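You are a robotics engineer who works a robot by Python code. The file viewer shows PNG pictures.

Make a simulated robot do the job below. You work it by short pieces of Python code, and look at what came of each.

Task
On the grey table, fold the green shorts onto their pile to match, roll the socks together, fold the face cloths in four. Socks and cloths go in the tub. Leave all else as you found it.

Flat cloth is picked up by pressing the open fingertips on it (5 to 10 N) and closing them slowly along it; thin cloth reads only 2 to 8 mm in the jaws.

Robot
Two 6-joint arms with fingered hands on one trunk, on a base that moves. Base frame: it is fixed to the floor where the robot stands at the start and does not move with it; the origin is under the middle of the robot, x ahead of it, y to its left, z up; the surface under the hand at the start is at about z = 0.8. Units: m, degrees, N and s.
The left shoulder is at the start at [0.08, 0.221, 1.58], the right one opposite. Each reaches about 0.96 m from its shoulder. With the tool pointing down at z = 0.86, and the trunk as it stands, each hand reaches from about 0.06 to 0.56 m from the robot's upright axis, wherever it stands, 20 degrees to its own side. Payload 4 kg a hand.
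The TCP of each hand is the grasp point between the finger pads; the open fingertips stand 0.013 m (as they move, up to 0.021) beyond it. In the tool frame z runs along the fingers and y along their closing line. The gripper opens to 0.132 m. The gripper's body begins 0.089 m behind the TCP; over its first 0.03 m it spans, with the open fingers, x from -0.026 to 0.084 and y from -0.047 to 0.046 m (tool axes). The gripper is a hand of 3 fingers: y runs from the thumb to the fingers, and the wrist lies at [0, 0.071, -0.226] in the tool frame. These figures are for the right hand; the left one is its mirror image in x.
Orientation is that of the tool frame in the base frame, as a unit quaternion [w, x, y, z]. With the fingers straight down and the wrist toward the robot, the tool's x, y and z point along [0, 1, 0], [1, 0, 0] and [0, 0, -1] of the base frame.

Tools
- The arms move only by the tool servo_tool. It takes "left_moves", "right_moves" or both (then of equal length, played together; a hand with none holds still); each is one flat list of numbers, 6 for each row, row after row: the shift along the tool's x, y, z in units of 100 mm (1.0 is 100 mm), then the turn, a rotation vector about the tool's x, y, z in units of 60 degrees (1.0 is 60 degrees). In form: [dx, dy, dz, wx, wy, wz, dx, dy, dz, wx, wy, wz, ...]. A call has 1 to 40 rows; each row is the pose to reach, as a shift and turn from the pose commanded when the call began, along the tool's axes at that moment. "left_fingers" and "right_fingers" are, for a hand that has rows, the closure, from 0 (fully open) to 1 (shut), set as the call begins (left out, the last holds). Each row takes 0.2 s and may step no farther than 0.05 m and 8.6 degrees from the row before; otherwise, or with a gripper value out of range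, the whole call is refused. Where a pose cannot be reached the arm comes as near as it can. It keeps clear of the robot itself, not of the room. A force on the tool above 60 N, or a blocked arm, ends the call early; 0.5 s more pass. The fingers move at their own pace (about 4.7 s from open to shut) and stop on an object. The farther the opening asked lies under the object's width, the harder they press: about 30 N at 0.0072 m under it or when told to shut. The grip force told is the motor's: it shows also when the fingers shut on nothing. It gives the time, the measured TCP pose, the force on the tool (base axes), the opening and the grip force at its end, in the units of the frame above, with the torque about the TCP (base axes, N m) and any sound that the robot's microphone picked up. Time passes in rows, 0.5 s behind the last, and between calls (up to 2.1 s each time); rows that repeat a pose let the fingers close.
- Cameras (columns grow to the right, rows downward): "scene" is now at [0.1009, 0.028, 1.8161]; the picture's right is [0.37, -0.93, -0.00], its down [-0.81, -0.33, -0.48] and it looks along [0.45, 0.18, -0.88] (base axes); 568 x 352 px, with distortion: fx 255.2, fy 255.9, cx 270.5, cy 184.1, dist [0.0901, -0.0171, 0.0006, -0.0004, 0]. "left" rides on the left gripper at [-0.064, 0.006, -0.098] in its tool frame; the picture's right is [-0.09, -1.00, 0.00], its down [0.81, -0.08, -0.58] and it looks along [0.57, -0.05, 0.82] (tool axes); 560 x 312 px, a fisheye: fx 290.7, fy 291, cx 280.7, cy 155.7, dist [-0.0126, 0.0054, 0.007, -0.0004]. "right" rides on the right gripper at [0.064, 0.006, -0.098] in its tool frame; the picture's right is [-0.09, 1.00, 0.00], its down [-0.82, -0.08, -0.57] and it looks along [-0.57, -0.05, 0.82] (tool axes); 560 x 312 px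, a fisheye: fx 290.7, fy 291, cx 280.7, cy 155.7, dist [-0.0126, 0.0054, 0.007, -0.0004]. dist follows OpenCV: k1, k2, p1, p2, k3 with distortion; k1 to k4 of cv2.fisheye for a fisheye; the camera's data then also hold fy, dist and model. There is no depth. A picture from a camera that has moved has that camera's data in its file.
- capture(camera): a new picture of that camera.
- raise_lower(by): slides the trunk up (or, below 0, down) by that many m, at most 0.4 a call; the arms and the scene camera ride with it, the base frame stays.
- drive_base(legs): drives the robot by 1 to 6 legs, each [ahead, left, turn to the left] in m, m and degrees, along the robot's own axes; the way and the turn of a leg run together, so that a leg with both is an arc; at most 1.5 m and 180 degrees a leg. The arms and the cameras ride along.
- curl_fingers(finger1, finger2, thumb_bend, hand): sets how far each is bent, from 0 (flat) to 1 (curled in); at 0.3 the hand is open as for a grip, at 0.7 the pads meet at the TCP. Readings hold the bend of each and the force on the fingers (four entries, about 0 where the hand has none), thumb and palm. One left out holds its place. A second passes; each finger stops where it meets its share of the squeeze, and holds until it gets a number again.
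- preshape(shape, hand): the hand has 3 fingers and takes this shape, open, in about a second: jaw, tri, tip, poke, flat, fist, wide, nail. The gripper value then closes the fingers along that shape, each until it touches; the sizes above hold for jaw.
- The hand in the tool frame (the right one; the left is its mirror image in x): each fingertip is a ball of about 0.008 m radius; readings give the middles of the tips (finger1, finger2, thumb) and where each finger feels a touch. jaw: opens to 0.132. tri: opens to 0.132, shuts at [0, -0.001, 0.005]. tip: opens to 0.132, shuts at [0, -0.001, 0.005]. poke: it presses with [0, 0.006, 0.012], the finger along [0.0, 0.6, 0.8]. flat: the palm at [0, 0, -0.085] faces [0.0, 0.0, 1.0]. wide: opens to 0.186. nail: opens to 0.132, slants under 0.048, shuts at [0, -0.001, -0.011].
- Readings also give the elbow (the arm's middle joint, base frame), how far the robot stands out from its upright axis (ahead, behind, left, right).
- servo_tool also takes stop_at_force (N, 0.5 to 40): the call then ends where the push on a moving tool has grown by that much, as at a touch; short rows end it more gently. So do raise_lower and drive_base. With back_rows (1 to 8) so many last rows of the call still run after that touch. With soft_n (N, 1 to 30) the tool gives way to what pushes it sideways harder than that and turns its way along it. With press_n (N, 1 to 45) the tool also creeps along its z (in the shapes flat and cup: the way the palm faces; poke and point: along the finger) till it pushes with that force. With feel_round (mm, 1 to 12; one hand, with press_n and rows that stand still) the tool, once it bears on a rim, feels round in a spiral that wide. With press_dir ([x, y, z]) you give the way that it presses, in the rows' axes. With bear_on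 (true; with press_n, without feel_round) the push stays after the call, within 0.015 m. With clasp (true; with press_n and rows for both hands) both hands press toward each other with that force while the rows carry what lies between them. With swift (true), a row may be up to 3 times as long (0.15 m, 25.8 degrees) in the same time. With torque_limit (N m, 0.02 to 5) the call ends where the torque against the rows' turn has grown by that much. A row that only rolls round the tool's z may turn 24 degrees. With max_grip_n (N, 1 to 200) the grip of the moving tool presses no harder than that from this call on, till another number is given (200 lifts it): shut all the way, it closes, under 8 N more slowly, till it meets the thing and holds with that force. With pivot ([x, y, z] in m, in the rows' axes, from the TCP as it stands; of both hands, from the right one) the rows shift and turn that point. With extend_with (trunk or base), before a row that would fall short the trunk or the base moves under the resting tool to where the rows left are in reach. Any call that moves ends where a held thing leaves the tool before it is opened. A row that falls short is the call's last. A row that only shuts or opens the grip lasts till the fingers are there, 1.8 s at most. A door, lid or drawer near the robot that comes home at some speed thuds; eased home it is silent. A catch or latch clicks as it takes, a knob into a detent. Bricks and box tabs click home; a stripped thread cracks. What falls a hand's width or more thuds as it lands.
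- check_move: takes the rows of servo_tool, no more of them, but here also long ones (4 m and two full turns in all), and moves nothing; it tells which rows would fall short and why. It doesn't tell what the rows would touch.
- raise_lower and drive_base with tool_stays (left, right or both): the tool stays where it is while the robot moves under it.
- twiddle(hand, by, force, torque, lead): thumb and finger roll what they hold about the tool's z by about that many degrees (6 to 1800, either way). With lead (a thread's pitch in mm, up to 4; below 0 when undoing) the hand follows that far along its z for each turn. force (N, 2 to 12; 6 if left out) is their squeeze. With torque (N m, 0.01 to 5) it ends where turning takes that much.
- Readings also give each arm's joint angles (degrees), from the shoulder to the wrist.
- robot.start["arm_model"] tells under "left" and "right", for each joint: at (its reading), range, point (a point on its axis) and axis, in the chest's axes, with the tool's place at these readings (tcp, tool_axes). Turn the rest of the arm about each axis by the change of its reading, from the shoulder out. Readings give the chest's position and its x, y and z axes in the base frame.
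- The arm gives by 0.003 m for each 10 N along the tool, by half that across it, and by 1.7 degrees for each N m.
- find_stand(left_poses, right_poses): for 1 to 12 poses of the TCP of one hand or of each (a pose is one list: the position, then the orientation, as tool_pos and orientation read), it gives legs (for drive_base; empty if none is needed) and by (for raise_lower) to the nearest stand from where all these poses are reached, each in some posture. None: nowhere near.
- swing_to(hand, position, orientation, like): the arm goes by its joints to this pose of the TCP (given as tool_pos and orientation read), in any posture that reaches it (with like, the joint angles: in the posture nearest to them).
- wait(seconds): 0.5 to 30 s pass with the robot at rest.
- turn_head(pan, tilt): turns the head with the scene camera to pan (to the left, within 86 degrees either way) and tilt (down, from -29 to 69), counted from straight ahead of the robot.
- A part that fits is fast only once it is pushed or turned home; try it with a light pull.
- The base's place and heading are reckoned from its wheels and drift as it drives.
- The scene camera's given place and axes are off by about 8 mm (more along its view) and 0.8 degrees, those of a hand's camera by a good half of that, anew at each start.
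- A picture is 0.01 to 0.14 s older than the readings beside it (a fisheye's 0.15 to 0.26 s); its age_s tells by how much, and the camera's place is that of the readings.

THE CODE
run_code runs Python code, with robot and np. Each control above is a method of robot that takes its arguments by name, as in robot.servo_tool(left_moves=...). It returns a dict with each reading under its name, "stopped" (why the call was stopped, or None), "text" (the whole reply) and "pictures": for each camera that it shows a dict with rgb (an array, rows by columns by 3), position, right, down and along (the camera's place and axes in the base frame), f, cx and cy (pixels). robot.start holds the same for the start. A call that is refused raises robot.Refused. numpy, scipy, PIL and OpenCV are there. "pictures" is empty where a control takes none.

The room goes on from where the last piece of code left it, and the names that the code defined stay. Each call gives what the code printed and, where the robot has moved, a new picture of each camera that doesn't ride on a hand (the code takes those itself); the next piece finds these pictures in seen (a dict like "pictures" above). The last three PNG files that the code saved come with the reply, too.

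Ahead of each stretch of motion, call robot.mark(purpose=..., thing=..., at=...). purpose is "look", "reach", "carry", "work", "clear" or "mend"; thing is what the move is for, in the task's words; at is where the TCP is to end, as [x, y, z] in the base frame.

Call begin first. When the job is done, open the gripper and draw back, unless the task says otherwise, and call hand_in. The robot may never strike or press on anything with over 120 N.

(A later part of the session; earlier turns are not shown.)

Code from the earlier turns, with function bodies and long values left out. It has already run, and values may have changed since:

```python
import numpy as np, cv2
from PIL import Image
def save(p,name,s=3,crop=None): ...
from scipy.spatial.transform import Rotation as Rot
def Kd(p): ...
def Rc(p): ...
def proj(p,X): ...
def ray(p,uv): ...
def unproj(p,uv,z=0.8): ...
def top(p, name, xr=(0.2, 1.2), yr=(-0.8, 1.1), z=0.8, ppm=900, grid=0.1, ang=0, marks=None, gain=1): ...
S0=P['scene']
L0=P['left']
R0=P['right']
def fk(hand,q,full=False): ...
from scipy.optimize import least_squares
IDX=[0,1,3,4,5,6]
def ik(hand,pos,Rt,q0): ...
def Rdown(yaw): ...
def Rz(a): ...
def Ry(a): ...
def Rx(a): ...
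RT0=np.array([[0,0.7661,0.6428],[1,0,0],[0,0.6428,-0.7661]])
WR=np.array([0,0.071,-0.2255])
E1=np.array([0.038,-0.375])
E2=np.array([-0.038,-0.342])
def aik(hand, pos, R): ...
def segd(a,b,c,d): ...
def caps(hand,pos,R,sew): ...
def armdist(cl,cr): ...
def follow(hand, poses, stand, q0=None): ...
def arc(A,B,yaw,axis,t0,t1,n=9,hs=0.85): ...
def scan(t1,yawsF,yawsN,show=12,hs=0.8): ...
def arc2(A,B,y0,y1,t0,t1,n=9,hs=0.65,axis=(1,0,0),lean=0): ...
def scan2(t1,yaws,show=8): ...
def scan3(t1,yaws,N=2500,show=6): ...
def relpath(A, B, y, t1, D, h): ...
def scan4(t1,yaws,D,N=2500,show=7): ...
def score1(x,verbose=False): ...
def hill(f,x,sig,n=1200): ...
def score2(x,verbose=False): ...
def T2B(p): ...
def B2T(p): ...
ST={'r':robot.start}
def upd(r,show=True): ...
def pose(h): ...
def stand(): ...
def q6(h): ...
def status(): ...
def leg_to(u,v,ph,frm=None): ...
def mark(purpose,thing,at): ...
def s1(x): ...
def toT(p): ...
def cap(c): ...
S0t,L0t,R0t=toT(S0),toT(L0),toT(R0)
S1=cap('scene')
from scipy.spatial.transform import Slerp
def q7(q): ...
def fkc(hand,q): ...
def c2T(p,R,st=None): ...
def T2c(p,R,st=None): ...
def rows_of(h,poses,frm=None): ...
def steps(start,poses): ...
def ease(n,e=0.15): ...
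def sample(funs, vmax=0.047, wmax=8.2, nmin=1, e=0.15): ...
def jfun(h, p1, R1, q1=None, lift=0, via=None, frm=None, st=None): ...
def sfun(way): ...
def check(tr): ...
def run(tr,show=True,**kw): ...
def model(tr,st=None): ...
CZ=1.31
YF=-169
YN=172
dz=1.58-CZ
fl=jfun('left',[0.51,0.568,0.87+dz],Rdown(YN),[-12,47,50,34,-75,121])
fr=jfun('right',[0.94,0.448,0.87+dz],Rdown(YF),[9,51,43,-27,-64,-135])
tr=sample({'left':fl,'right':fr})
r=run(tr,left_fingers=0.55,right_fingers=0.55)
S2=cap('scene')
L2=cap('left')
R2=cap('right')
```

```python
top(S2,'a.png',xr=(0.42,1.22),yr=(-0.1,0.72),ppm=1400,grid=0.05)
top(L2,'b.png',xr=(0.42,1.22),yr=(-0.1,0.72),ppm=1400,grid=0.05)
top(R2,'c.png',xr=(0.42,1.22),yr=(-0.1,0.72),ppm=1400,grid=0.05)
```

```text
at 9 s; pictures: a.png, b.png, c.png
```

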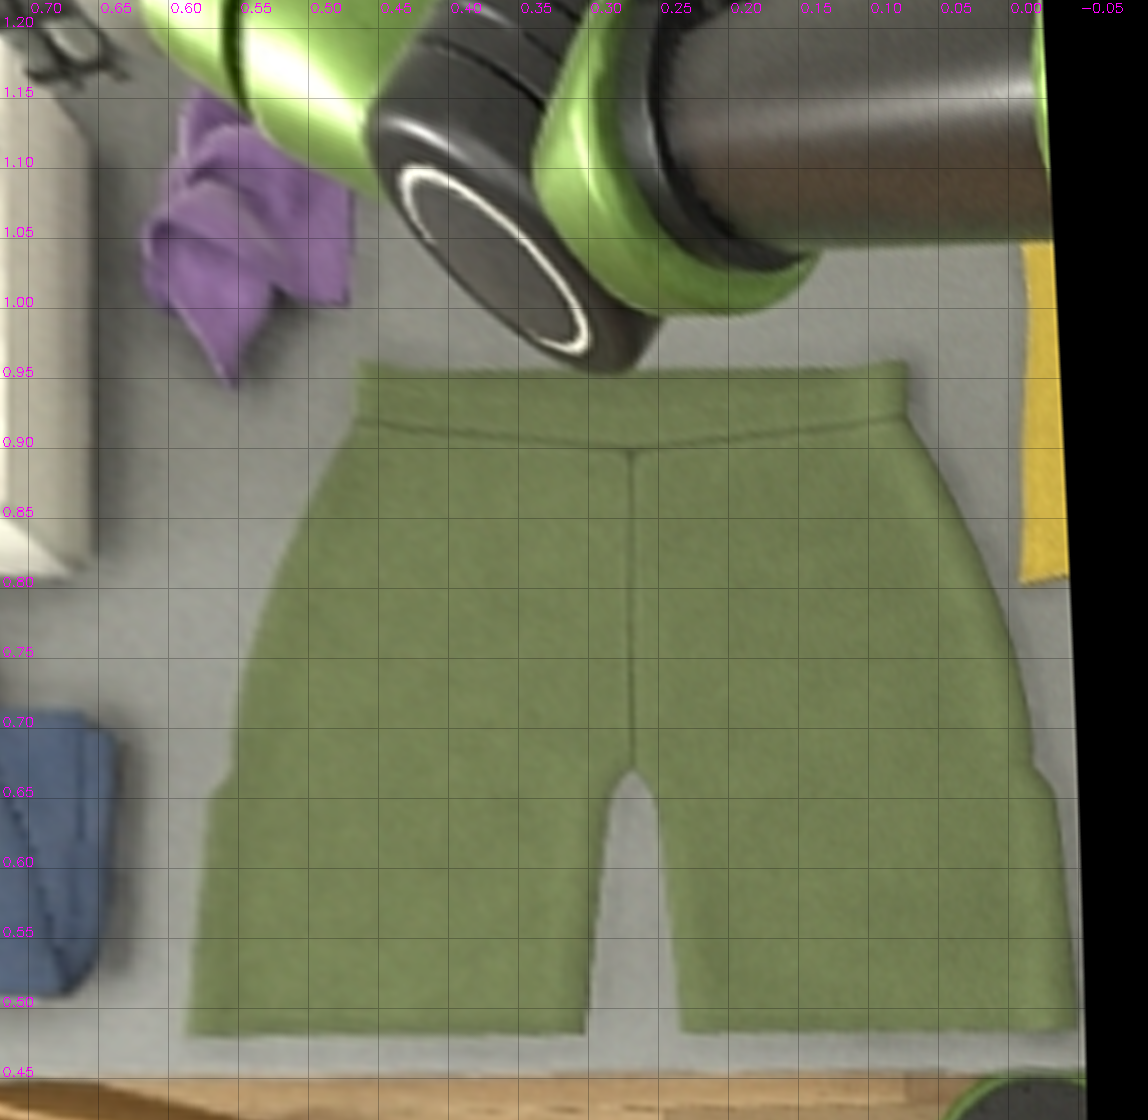

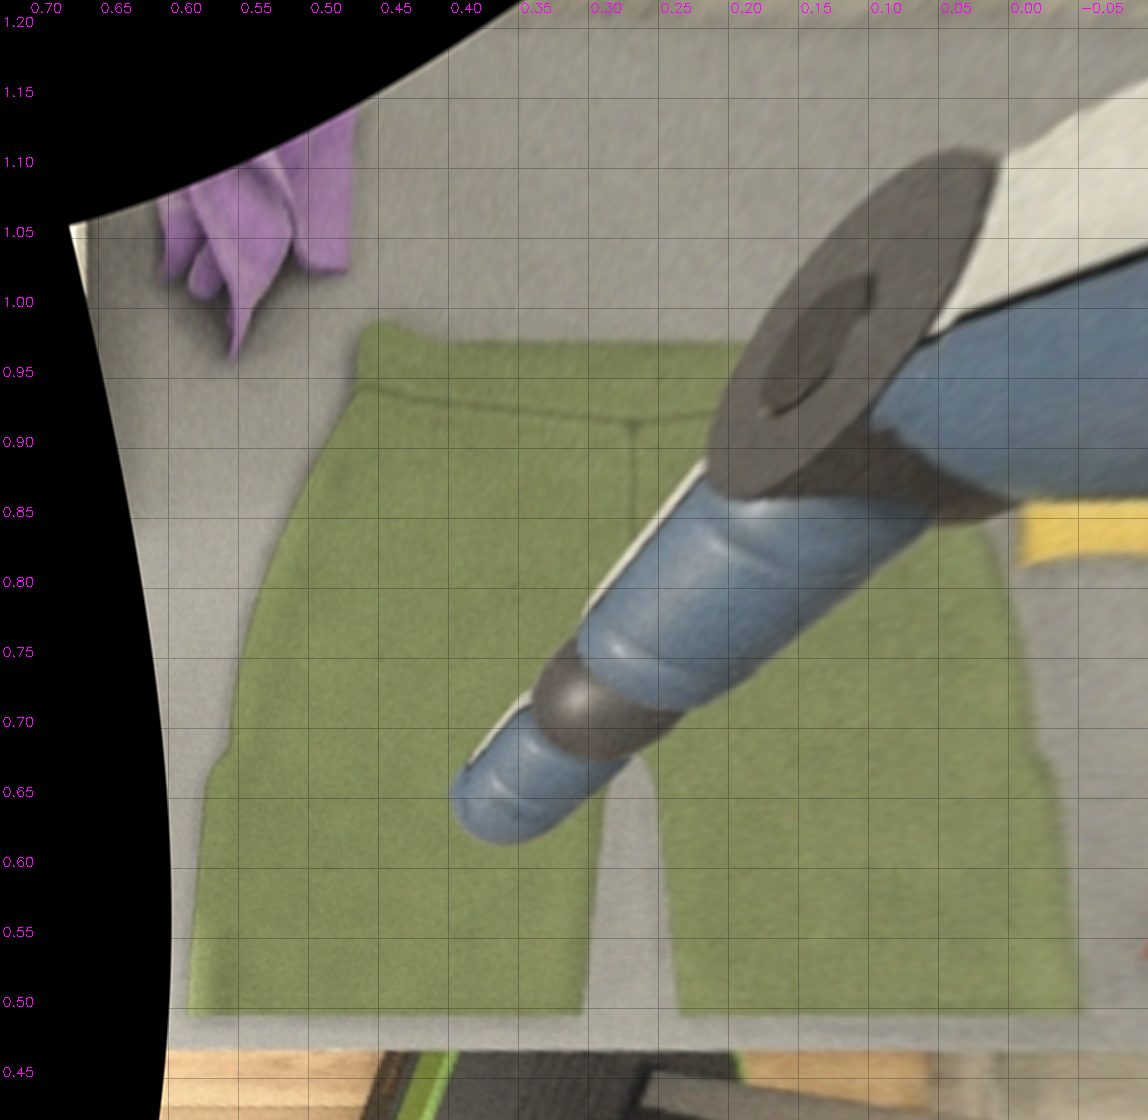

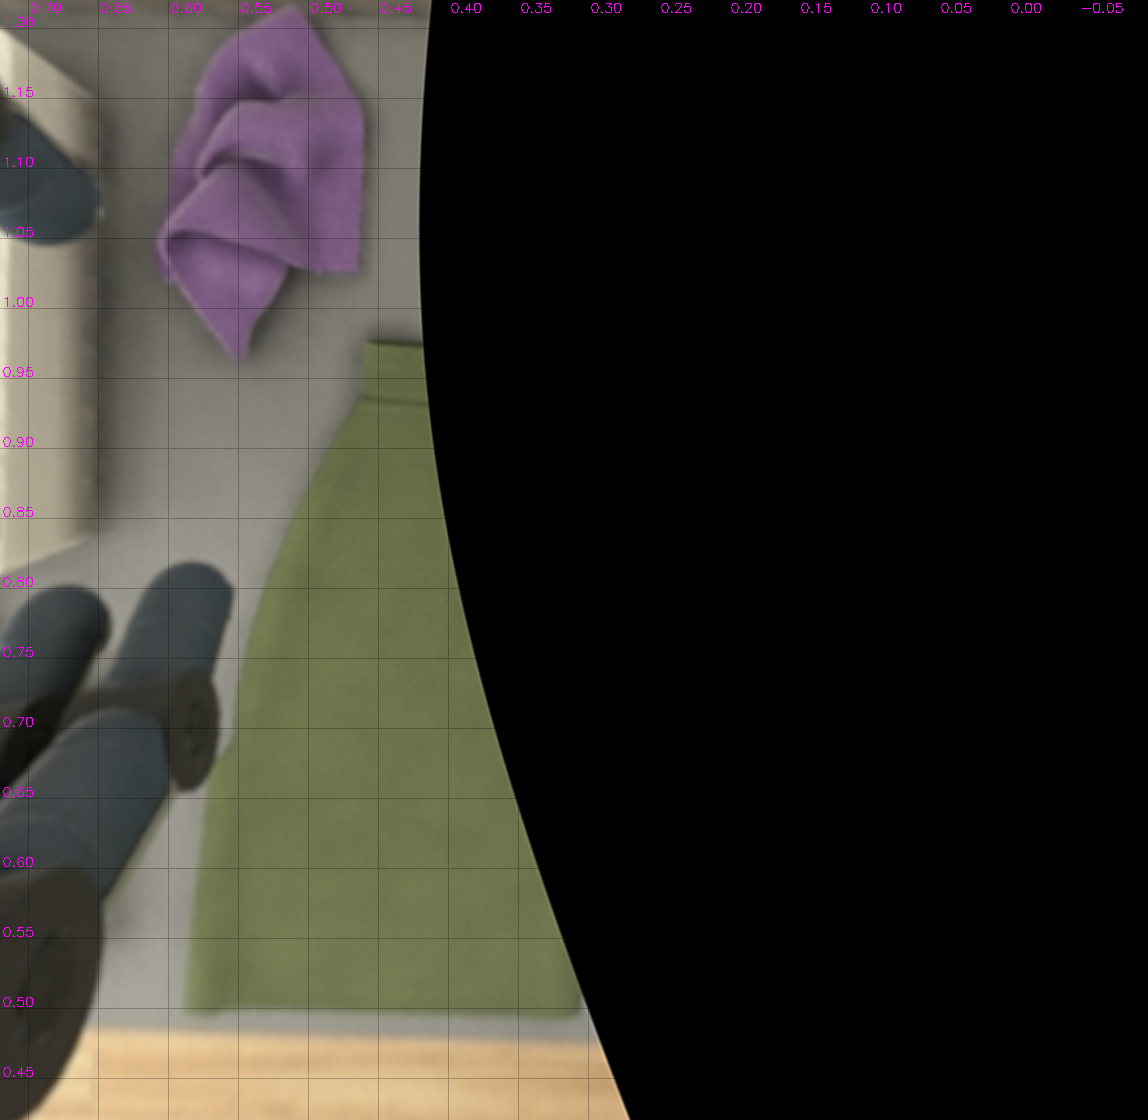

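```python
obs=[]
def addobs(p,camn,stn,d,x1,y1,ppm,base=False,z=0.8):
    for k,(c,r_) in d.items():
        X=np.array([x1-r_/ppm,y1-c/ppm,z])
        if base: X=B2T(X)
        obs.append((p,camn,stn,k,proj(p,X)[0],X))
addobs(S2,'scene',1,dict(HLo=(187,1036),HLi=(586,1034),HRi=(682,1032),HRo=(1079,1029),cr=(632,769),WC=(632,452),WLb=(358,421),WRb=(907,415),pt=(234,388),pc=(349,304),yc=(1020,583),nL=(232,772),nR=(1033,765)),1.22,0.72,1400)
addobs(L2,'left',1,dict(HLo=(189,1014),HLi=(582,1015),HRi=(680,1016),HRo=(1084,1015),WC=(632,424),WLb=(358,386),pt=(233,362),pc=(349,271),yc=(1021,565),nL=(229,746),nR=(1036,750)),1.22,0.72,1400)
addobs(R2,'right',1,dict(HLo=(184,1015),HLi=(581,1016),WLb=(361,399),pt=(240,362),pc=(359,271),nL=(233,741)),1.22,0.72,1400)
addobs(S0t,'scene',0,dict(HLo=(653,911),HLi=(1000,910),HRi=(1084,911),HRo=(1423,910),cr=(1039,682),WC=(1036,404),WRb=(1277,372),pt=(686,345),pc=(790,271),yc=(1374,524),nL=(690,685),nR=(1383,685)),1.25,1.15,1200)
addobs(L0t,'left',0,dict(HLo=(324,532),HLi=(611,474),cr=(608,282)),0.9,1.0,1000,True)
addobs(R0t,'right',0,dict(c1=(261,94),t1=(356,320),t2=(379,346)),0.9,0.2,1000,True)
addobs(S0t,'scene',0,dict(c1=(1004,445),t1=(1079,612),t2=(1099,631)),1.4,1.3,750,True)
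def corr(p,c):
    q=dict(p);R=Rc(p);q['position']=p['position']+R.T@c[:3]
    R2_=Rot.from_rotvec(c[3:]).as_matrix()@R
    q['right'],q['down'],q['along']=R2_;return q
def ba(obs,zt=(0.8,0.008),extra=None):
    names=sorted({o[3] for o in obs});X0=np.array([np.mean([o[5] for o in obs if o[3]==n],0) for n in names])
    cams=['scene','left','right']
    def f(x):
        C={c:x[6*i:6*i+6] for i,c in enumerate(cams)};od=x[18:21];z=x[21];X=x[22:].reshape(-1,3);r=[]
        for p,c,s,k,uv,_ in obs:
            Y=X[names.index(k)]
            if s==0: Y=Rz(np.degrees(od[2]))@Y+[od[0],od[1],0]
            r+=list((proj(corr(p,C[c]),Y)[0]-uv)/(0.5 if c=='scene' else 1.0))
        for c in cams:
            k=1 if c=='scene' else 0.55
            r+=list(C[c][:3]/(np.array([.005,.005,.009])*k))+list(C[c][3:]/(np.radians(0.6)*k))
        r+=list(od/[.006,.006,.008])+[(z-zt[0])/zt[1]]+list((X[:,2]-z-0.004)/0.004)
        if extra: r+=extra(C)
        return np.array(r)
    s=least_squares(f,np.r_[np.zeros(21),zt[0],X0.ravel()],loss='soft_l1');x=s.x
    print('cost',s.cost,'odo',x[18:21],'z',x[21])
    return {c:x[6*i:6*i+6] for i,c in enumerate(cams)},dict(zip(names,x[22:].reshape(-1,3)))
CAL,PT=ba(obs)
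np.set_printoptions(precision=4)
for c in CAL: print(c,CAL[c][:3],np.degrees(CAL[c][3:]))
for k in PT: print(k,PT[k])
```

```text
cost 13.610853446438826 odo [ 0.001  0.002 -0.001] z 0.7972866195187343
scene [-0.0052 -0.0022  0.0062] [ 0.1762 -1.0974 -0.3878]
left [0.001  0.003  0.0041] [ 0.0565  0.2211 -0.1179]
right [ 0.0023 -0.0007 -0.002 ] [ 0.0168 -0.1936  0.4488]
HLi [0.4943 0.2995 0.8003]
HLo [0.496  0.5809 0.8047]
HRi [0.4935 0.2305 0.8008]
HRo [ 0.4917 -0.0514  0.8026]
WC [0.9125 0.263  0.7999]
WLb [0.9341 0.4592 0.8041]
WRb [0.9348 0.0645 0.8019]
c1 [ 0.7798 -0.2183  0.8014]
cr [0.6823 0.2641 0.7997]
nL [0.6859 0.5508 0.7986]
nR [ 0.6807 -0.0215  0.8011]
pc [1.024  0.4638 0.7988]
pt [0.9592 0.5469 0.8014]
t1 [ 0.5406 -0.2675  0.8036]
t2 [ 0.5106 -0.2867  0.8017]
yc [ 0.813  -0.0145  0.7999]
at 9 s; pictures: none, as the robot has not moved
```

```python
def cap(c): return corr(toT(robot.capture(camera=c)['pictures'][c]),CAL[c])
def tips(h):
    p,R=pose(h);return np.array([p+R@np.array(t) for t in ST['r'][h+'_fingertips']])
def topc(p,name,c,half=0.12,ppm=3500,z=0.8,grid=0.02,marks=None):
    c=np.round(np.array(c[:2])/0.02)*0.02
    top(p,name,xr=(c[0]-half,c[0]+half),yr=(c[1]-half,c[1]+half),ppm=ppm,z=z,grid=grid,marks=marks)
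def side(names,out):
    ims=[Image.open(n) for n in names];W=sum(i.width for i in ims);H=max(i.height for i in ims)
    o=Image.new('RGB',(W,H));x=0
    for i in ims:o.paste(i,(x,0));x+=i.width
    o.save(out)
mark('reach','green shorts',[0.94,0.448,0.87])
upd(robot.raise_lower(by=-0.27))
L3=cap('left');R3=cap('right')
save(L3,'l.png',1.5);save(R3,'r.png',1.5)
topc(L3,'a.png',pose('left')[0],marks=tips('left'),z=0.803);topc(R3,'b.png',pose('right')[0],marks=tips('right'),z=0.803)
side(['l.png','r.png'],'lr.png');side(['a.png','b.png'],'ab.png')
```

```text
t 12.8 stopped None stand [ 0.2897 -0.1007 68.4     1.3104]
left p [0.5109, 0.5661, 0.8719] z [-0.  0. -1.] yaw 172.1 F [1.1, 0.2, -0.2] w 0.0587 g 0.0 ff [0.0, 0.0, 0.1, 0.0, 0.0, 0.0] q [-11  40  65  36 -87 118]
right p [0.941, 0.4461, 0.8712] z [-0.  0. -1.] yaw -169.1 F [0.1, 0.3, 0.6] w 0.0582 g 0.1 ff [0.0, 0.1, 0.1, 0.1, 0.1, 0.1] q [  11   46   55  -29  -72 -132]
at 13 s; pictures: scene, b.png, lr.png, ab.png
```

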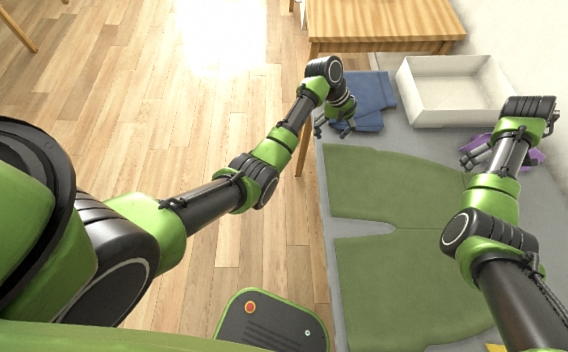

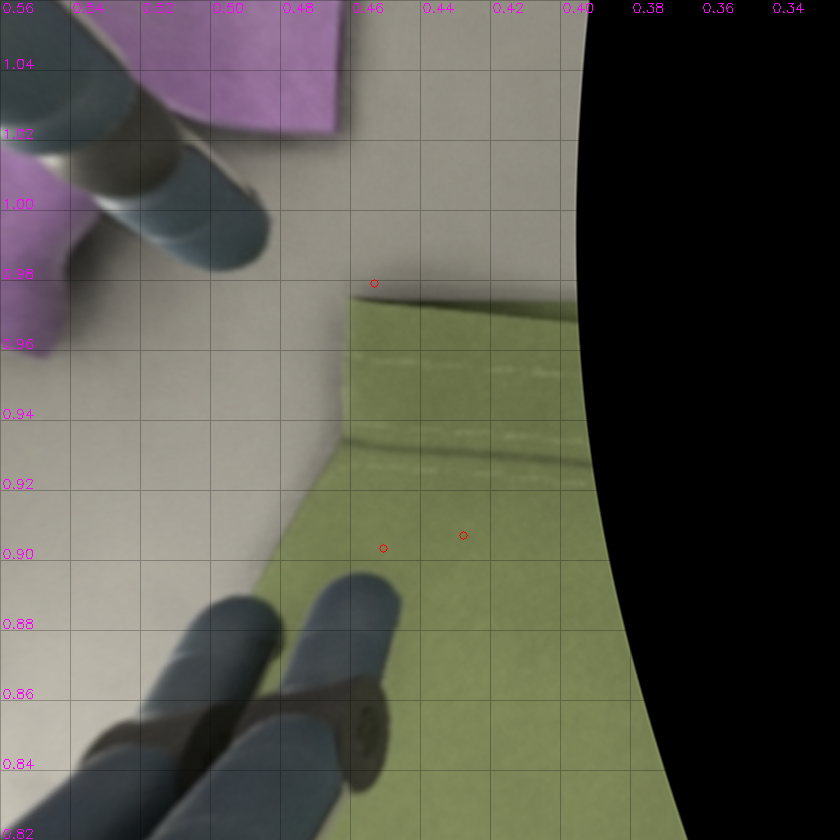

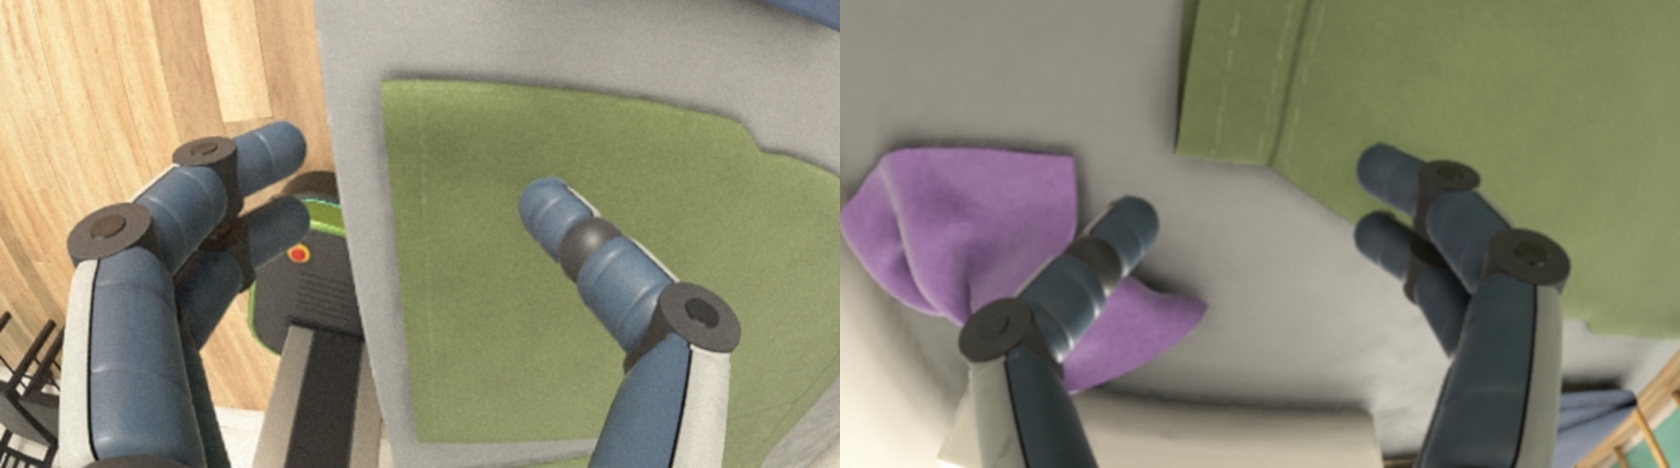

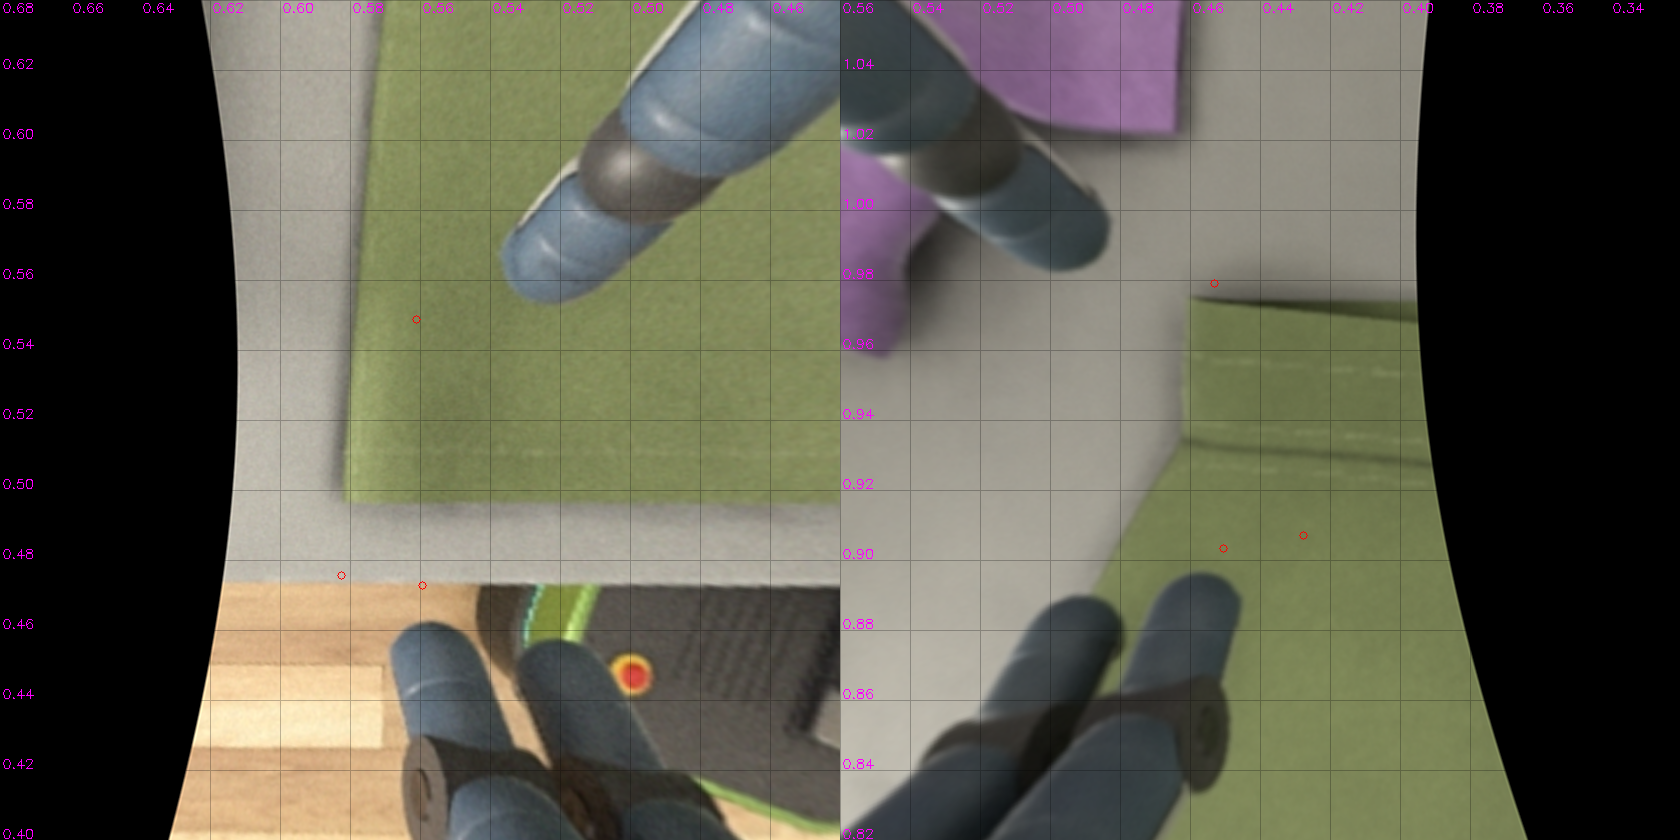

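```python
def line(h,p1,R1=None):
    p0,R0_=pose(h);return sfun([(p0,R0_),(np.array(p1,float),R0_ if R1 is None else R1)])
def still(hs,n): return {h:[pose(h)]*n for h in hs}
def zrows(hs,n): return {h+'_moves':[0.0]*(6*n) for h in hs}
def hold(hs,n,show=True,**kw):
    r=robot.servo_tool(**zrows(hs,n),**kw);upd(r,show)
    extra=[l for l in r['text'].split('\n') if not l.startswith(('left','right','t:','trunk','robot x','stands','chest','head'))]
    if extra: print(extra)
    return r
LR=('left','right')
mark('reach','green shorts',[0.944,0.436,0.812])
run(sample({'left':line('left',[0.526,0.558,0.823],Rdown(174)),'right':line('right',[0.944,0.436,0.823],Rdown(-172))},vmax=0.02))
r=hold(LR,6,press_n=6)
print(tips('left'),tips('right'))
save(cap('left'),'l.png',1.5);save(cap('right'),'r.png',1.5);side(['l.png','r.png'],'lr.png')
```

```text
t 14.0 stopped None stand [ 0.2896 -0.1007 68.4     1.3105]
left p [0.5261, 0.5579, 0.8219] z [-0. -0. -1.] yaw 173.8 F [0.1, 0.9, 0.0] w 0.0587 g 0.0 ff [0.1, 0.1, 0.1, 0.0, 0.0, 0.0] q [-12  40  58  36 -78 116]
right p [0.9438, 0.4359, 0.8214] z [ 0.01 -0.   -1.  ] yaw -171.9 F [0.2, 0.1, 0.5] w 0.0582 g 0.0 ff [0.0, 0.0, 0.0, 0.1, 0.0, 0.0] q [  12   44   49  -32  -67 -125]
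3 rows; ["left joints allow a turn about the tool's z of: [40.0, -50.0]", "right joints allow a turn about the tool's z of: [30.0, -30.0]"]
t 15.8 stopped None stand [ 0.2896 -0.1007 68.4     1.3105]
left p [0.5262, 0.558, 0.8139] z [ 0.01 -0.   -1.  ] yaw 173.7 F [0.4, -0.2, 6.7] w 0.0589 g 0.0 ff [0.1, 0.0, 0.0, 0.1, 0.0, 0.1] q [-12  40  56  36 -77 115]
right p [0.9442, 0.4362, 0.8154] z [ 0. -0. -1.] yaw -171.8 F [0.4, -0.5, 4.5] w 0.0594 g 0.1 ff [0.0, 0.0, 0.0, 0.0, 0.1, 0.1] q [  12   45   46  -32  -66 -125]
[[0.4904 0.5734 0.809 ]
 [0.4883 0.55   0.8089]
 [0.5657 0.5533 0.8094]] [[0.9084 0.4184 0.8102]
 [0.9054 0.4422 0.8099]
 [0.9824 0.4412 0.8119]]
at 16 s; pictures: scene, l.png, r.png, lr.png
```

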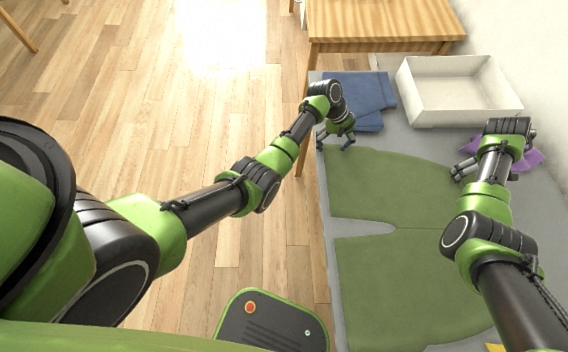

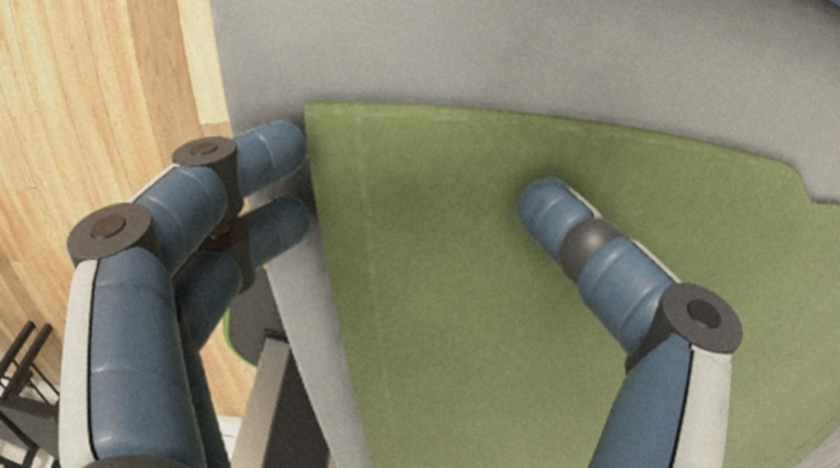

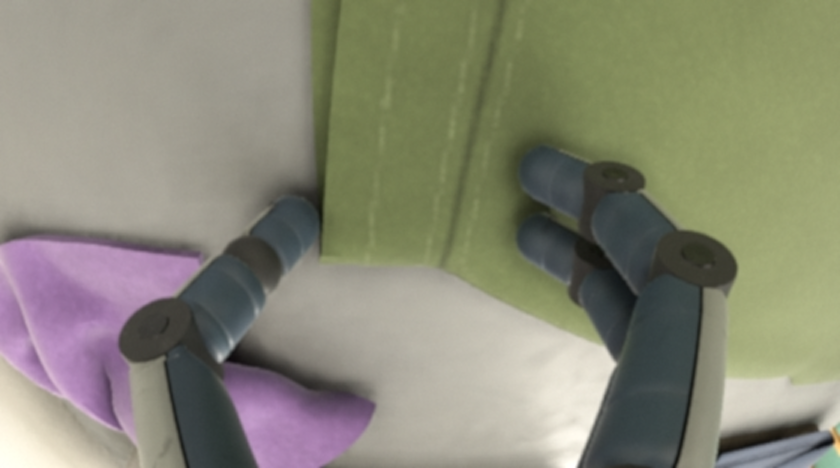

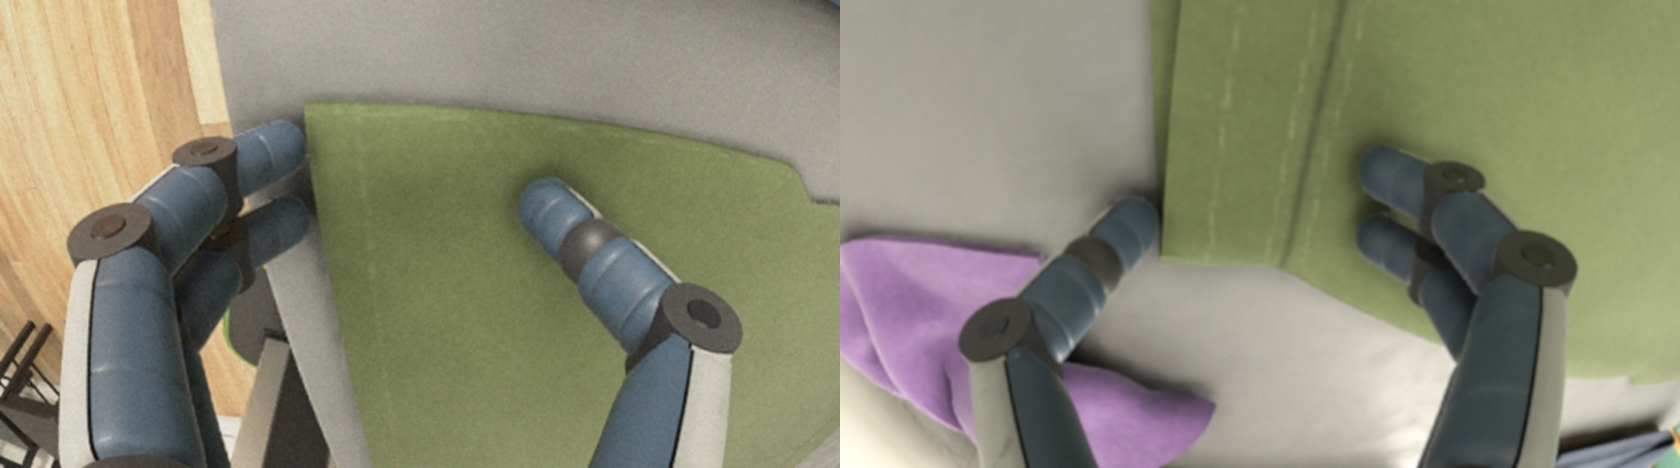

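```python
def pinch(shifts,press=7,n=10,extra=3,**kw):
    a={}
    for h,s in shifts.items():
        o=[]
        for i in range(n+extra): o+=[0,s*min(1,(i+1)/n)/0.1,0,0,0,0]
        a[h+'_moves']=o;a[h+'_fingers']=1.0
    r=robot.servo_tool(**a,press_n=press,**kw);upd(r)
    extra=[l for l in r['text'].split('\n') if not l.startswith(('left','right','t:','trunk','robot x','stands','chest','head'))]
    if extra: print(extra)
    return r
def hands(name='lr.png',s=1.5):
    global LL,RR
    LL=cap('left');RR=cap('right')
    Image.fromarray(cv2.resize(np.hstack([LL['rgb'],RR['rgb']]),None,fx=s,fy=s,interpolation=cv2.INTER_CUBIC)).save(name)
mark('work','green shorts',[0.92,0.433,0.814])
r=pinch({'left':-0.025,'right':0.025})
print(r['left_fingertips'],r['right_fingertips'])
hands()
```

```text
t 19.0 stopped None stand [ 0.2896 -0.1007 68.4     1.3105]
left p [0.551, 0.5554, 0.8137] z [ 0. -0. -1.] yaw 173.7 F [1.6, 0.5, 4.7] w 0.0008 g 29.9 ff [0.1, 0.1, 0.1, 0.0, 0.0, 0.0] q [-14  42  51  36 -74 115]
right p [0.9187, 0.4329, 0.8154] z [ 0.  0. -1.] yaw -171.8 F [-1.7, -1.6, 7.5] w 0.001 g 29.9 ff [0.0, 0.0, 0.1, 0.0, 0.1, 0.1] q [  10   41   54  -32  -70 -125]
[[-0.012, 0.0032, 0.0045], [0.012, 0.0024, 0.0049], [-0.0006, -0.013, 0.0032]] [[0.0122, 0.0112, 0.0037], [-0.0122, 0.0117, 0.0046], [0.001, -0.0015, 0.0025]]
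at 20 s; pictures: scene, lr.png
```

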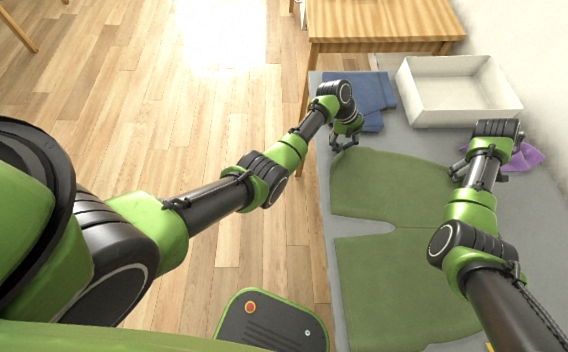

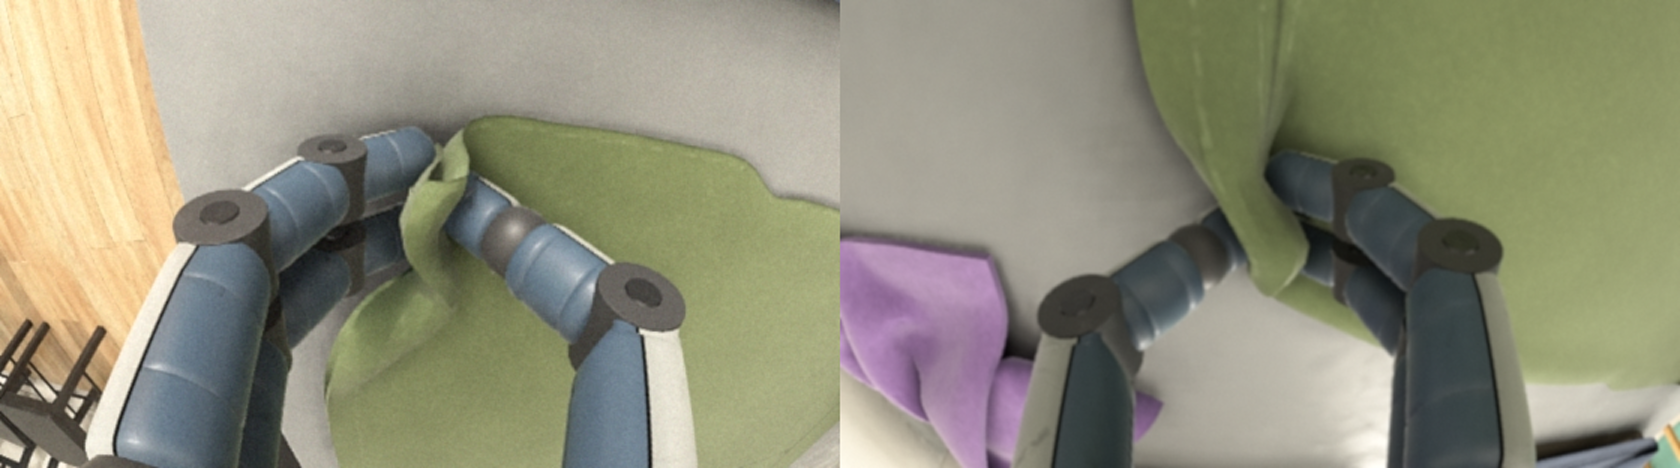

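```python
VC=0.264
pl,Rl=pose('left');pr,Rr=pose('right')
def foldplan(D,turn,tl=48,tr_=38):
    a={'left':sfun([(pl,Rl),(pl+[0,-0.025,0.08],Rx(6)@Rl),([0.553,VC+0.205,0.97],Rx(14)@Rl),([0.553,VC+D/2,1.01],Rx(22)@Rl)]),
       'right':sfun([(pr,Rr),(pr+[0,-0.008,0.04],Rx(5)@Rr),([0.912,VC+0.13,0.885],Rx(12)@Rr),([0.912,VC+min(D/2,0.115),0.90],Rx(18)@Rr)])}
    return a
st0=stand()
for D,turn in((0.22,0),(0.25,0),(0.28,0),(0.26,6),(0.28,10)):
    st=st0+[0,-D-np.radians(turn)*0.26,turn,0]
    E={'left':[(np.array([0.55,v,z]),Rx(t)@Rl) for v,z,t in((VC-D/2,1.01,22),(0.06,0.96,34),(0.0,0.89,42),(-0.02,0.83,48))],
       'right':[(np.array([0.915,v,z]),Rx(t)@Rr) for v,z,t in((VC-D/2,0.9,18),(0.13,0.88,26),(0.11,0.86,32),(0.10,0.83,38))]}
    print(D,turn);model(E,st)
D=0.24
tr=sample(foldplan(D,0),vmax=0.03);model(tr);check(tr)
```

```text
0.22 0
left 4 margin 10.1 (array([-70.,  -2., 107., -37., -98., 137.]), array([-34.,  25., 122.,  10., -63., 162.])) zmin 0.83
right 4 margin 40.1 (array([  17.,    8.,   92.,  -18.,  -75., -132.]), array([  27.,   26.,  100.,   -1.,  -49., -131.])) zmin 0.83
armdist 0.024
0.25 0
left 4 margin 14.3 (array([-66.,  -2., 107., -34., -97., 136.]), array([-33.,  26., 121.,  11., -60., 158.])) zmin 0.83
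right 4 margin 40.8 (array([  16.,   11.,   89.,  -19.,  -74., -131.]), array([  24.,   27.,   95.,   -5.,  -48., -128.])) zmin 0.83
armdist 0.042
0.28 0
left 4 margin 18.2 (array([-61.,  -1., 106., -31., -97., 135.]), array([-31.,  27., 118.,  12., -58., 153.])) zmin 0.83
right 4 margin 41.6 (array([  15.,   14.,   86.,  -20.,  -73., -129.]), array([  21.,   29.,   91.,   -8.,  -47., -124.])) zmin 0.83
armdist 0.059
0.26 6
left 4 margin 21.0 (array([-63.,   1., 103., -28., -94., 132.]), array([-35.,  31., 114.,  14., -56., 150.])) zmin 0.83
right 4 margin 41.2 (array([  21.,   12.,   87.,  -19.,  -74., -130.]), array([  29.,   28.,   93.,   -6.,  -48., -126.])) zmin 0.83
armdist 0.049
0.28 10
left 4 margin 23.9 (array([-60.,   5.,  97., -22., -91., 129.]), array([-36.,  35., 107.,  16., -53., 143.])) zmin 0.83
right 4 margin 41.9 (array([  24.,   15.,   85.,  -20.,  -73., -129.]), array([  31.,   30.,   90.,   -8.,  -47., -124.])) zmin 0.83
armdist 0.06
left 10 margin 17.7 (array([-34.,  26.,  54.,  11., -97., 116.]), array([-14.,  42., 113.,  35., -75., 136.])) zmin 0.831
right 10 margin 32.0 (array([  10.,   26.,   54.,  -31.,  -76., -131.]), array([  16.,   42.,   91.,  -19.,  -70., -125.])) zmin 0.825
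armdist 0.156
check: every row is in reach
left fingertips at the last pose, as now bent (base frame): [[0.462, 0.5, 1.008], [0.465, 0.478, 0.999], [0.479, 0.489, 1.005]]
right fingertips at the last pose, as now bent (base frame): [[0.812, 0.54, 0.889], [0.803, 0.562, 0.895], [0.821, 0.555, 0.895]]
at 20 s; pictures: scene
```

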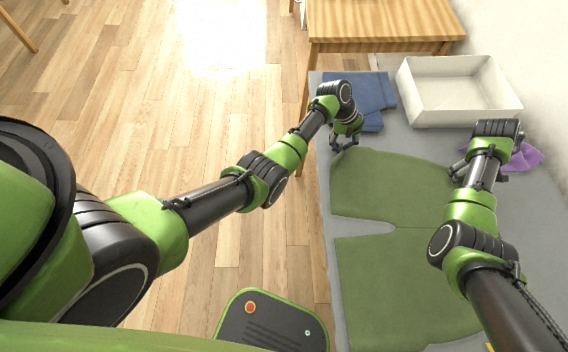

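```python
D=0.26
F={'left':sfun([(pl,Rl),(pl+[0,-0.025,0.08],Rx(6)@Rl),([0.553,VC+0.21,0.965],Rx(14)@Rl),([0.553,VC+D/2,1.005],Rx(22)@Rl)]),
   'right':sfun([(pr,Rr),(pr+[0,-0.005,0.03],Rx(5)@Rr),([0.914,VC+0.148,0.868],Rx(12)@Rr),([0.912,VC+D/2,0.885],Rx(18)@Rr)])}
tr=sample(F,vmax=0.03)
mark('work','green shorts',[0.553,VC+D/2,1.005])
run(tr);hands()
S=cap('scene');save(S,'s.png',4,(280,30,568,352))
```

```text
t 22.9 stopped None stand [ 0.2896 -0.1007 68.4     1.3105]
left p [0.5541, 0.3937, 1.0027] z [ 0.    0.37 -0.93] yaw 174.1 F [1.4, 0.8, 1.1] w 0.0007 g 30.0 ff [0.1, 0.0, 0.0, 0.0, 0.0, 0.0] q [-33  25 113  11 -96 136]
right p [0.9128, 0.3939, 0.882] z [-0.    0.31 -0.95] yaw -172.3 F [0.0, -0.1, -0.5] w 0.0008 g 29.9 ff [0.1, 0.0, 0.0, 0.0, 0.1, 0.1] q [  15   26   88  -19  -73 -130]
10 rows; ["left joints allow a turn about the tool's z of: [30.0, -40.0]", "right joints allow a turn about the tool's z of: [80.0, -30.0]"]
at 23 s; pictures: scene, lr.png, s.png
```

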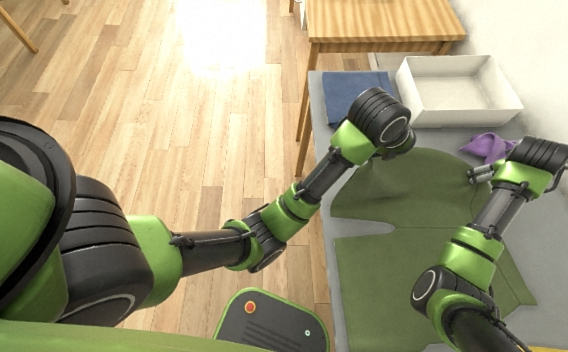

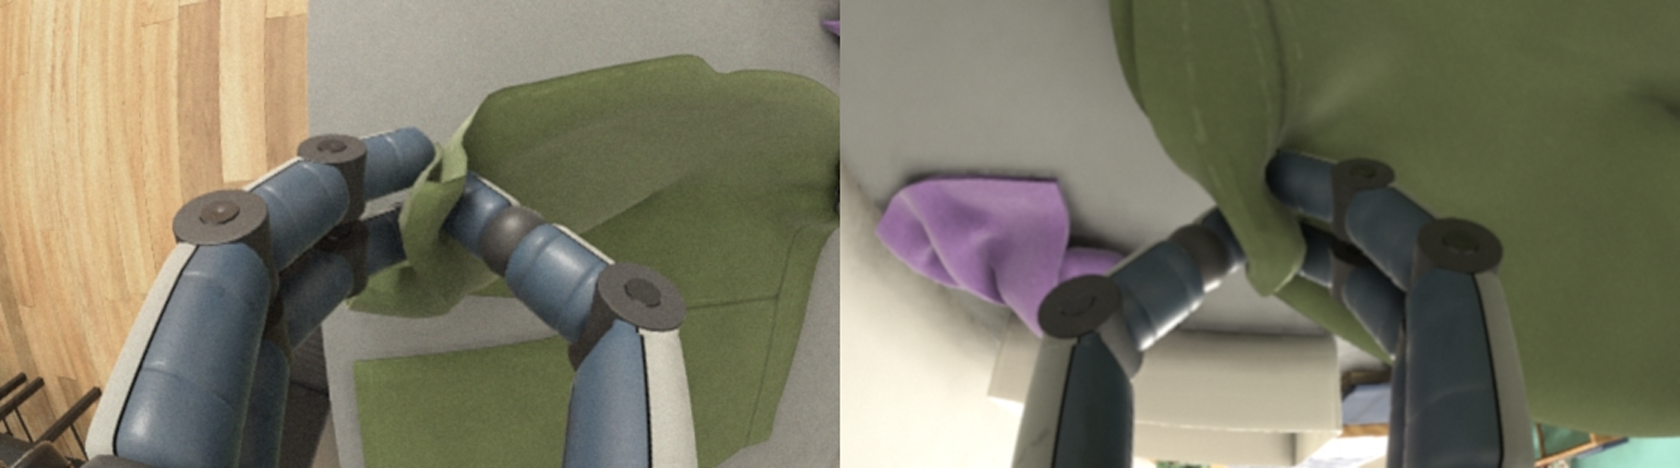

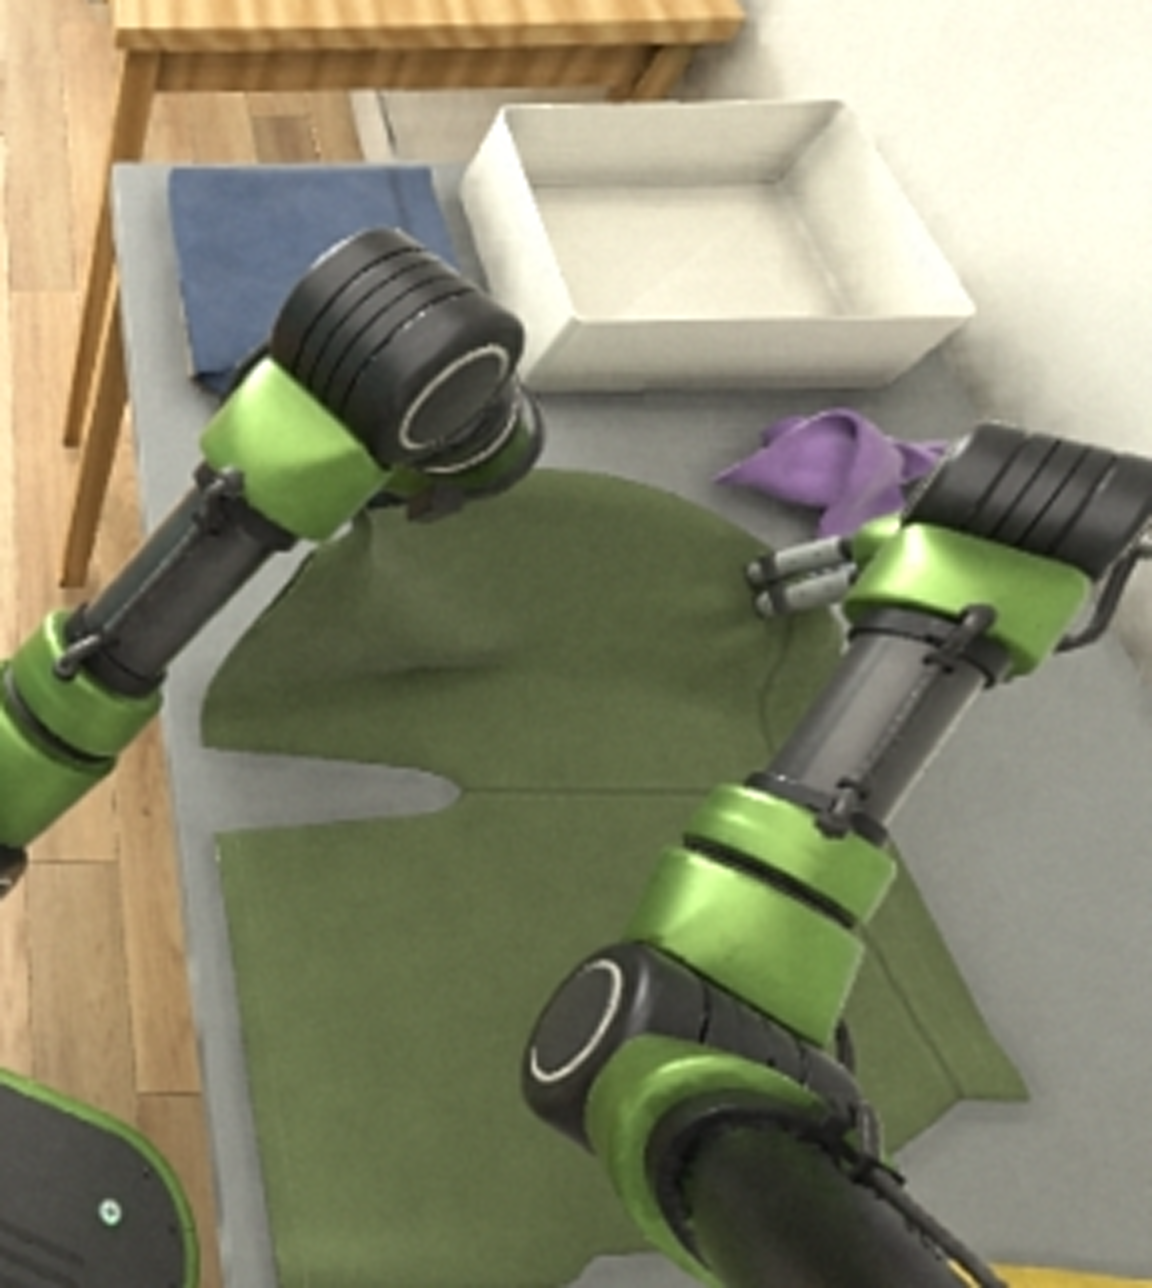

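```python
s=stand()
mark('work','green shorts',[0.553,VC-D/2,1.005])
upd(robot.drive_base(legs=[leg_to(s[0],s[1]-D,s[2])]))
hands()
S=cap('scene');save(S,'s.png',4,(280,30,568,352))
```

```text
t 25.7 stopped None stand [ 0.2905 -0.362  69.1     1.3105]
left p [0.5521, 0.131, 1.0025] z [ 0.    0.37 -0.93] yaw 174.5 F [1.4, 0.4, 0.7] w 0.0007 g 30.0 ff [0.0, 0.0, 0.1, 0.0, 0.0, 0.1] q [-33  25 113  11 -96 136]
right p [0.9106, 0.1336, 0.8819] z [-0.    0.3  -0.95] yaw -171.9 F [0.2, -0.6, -0.8] w 0.0008 g 30.3 ff [0.0, 0.0, 0.0, 0.0, 0.0, 0.1] q [  15   26   88  -19  -73 -130]
at 26 s; pictures: scene, lr.png, s.png
```

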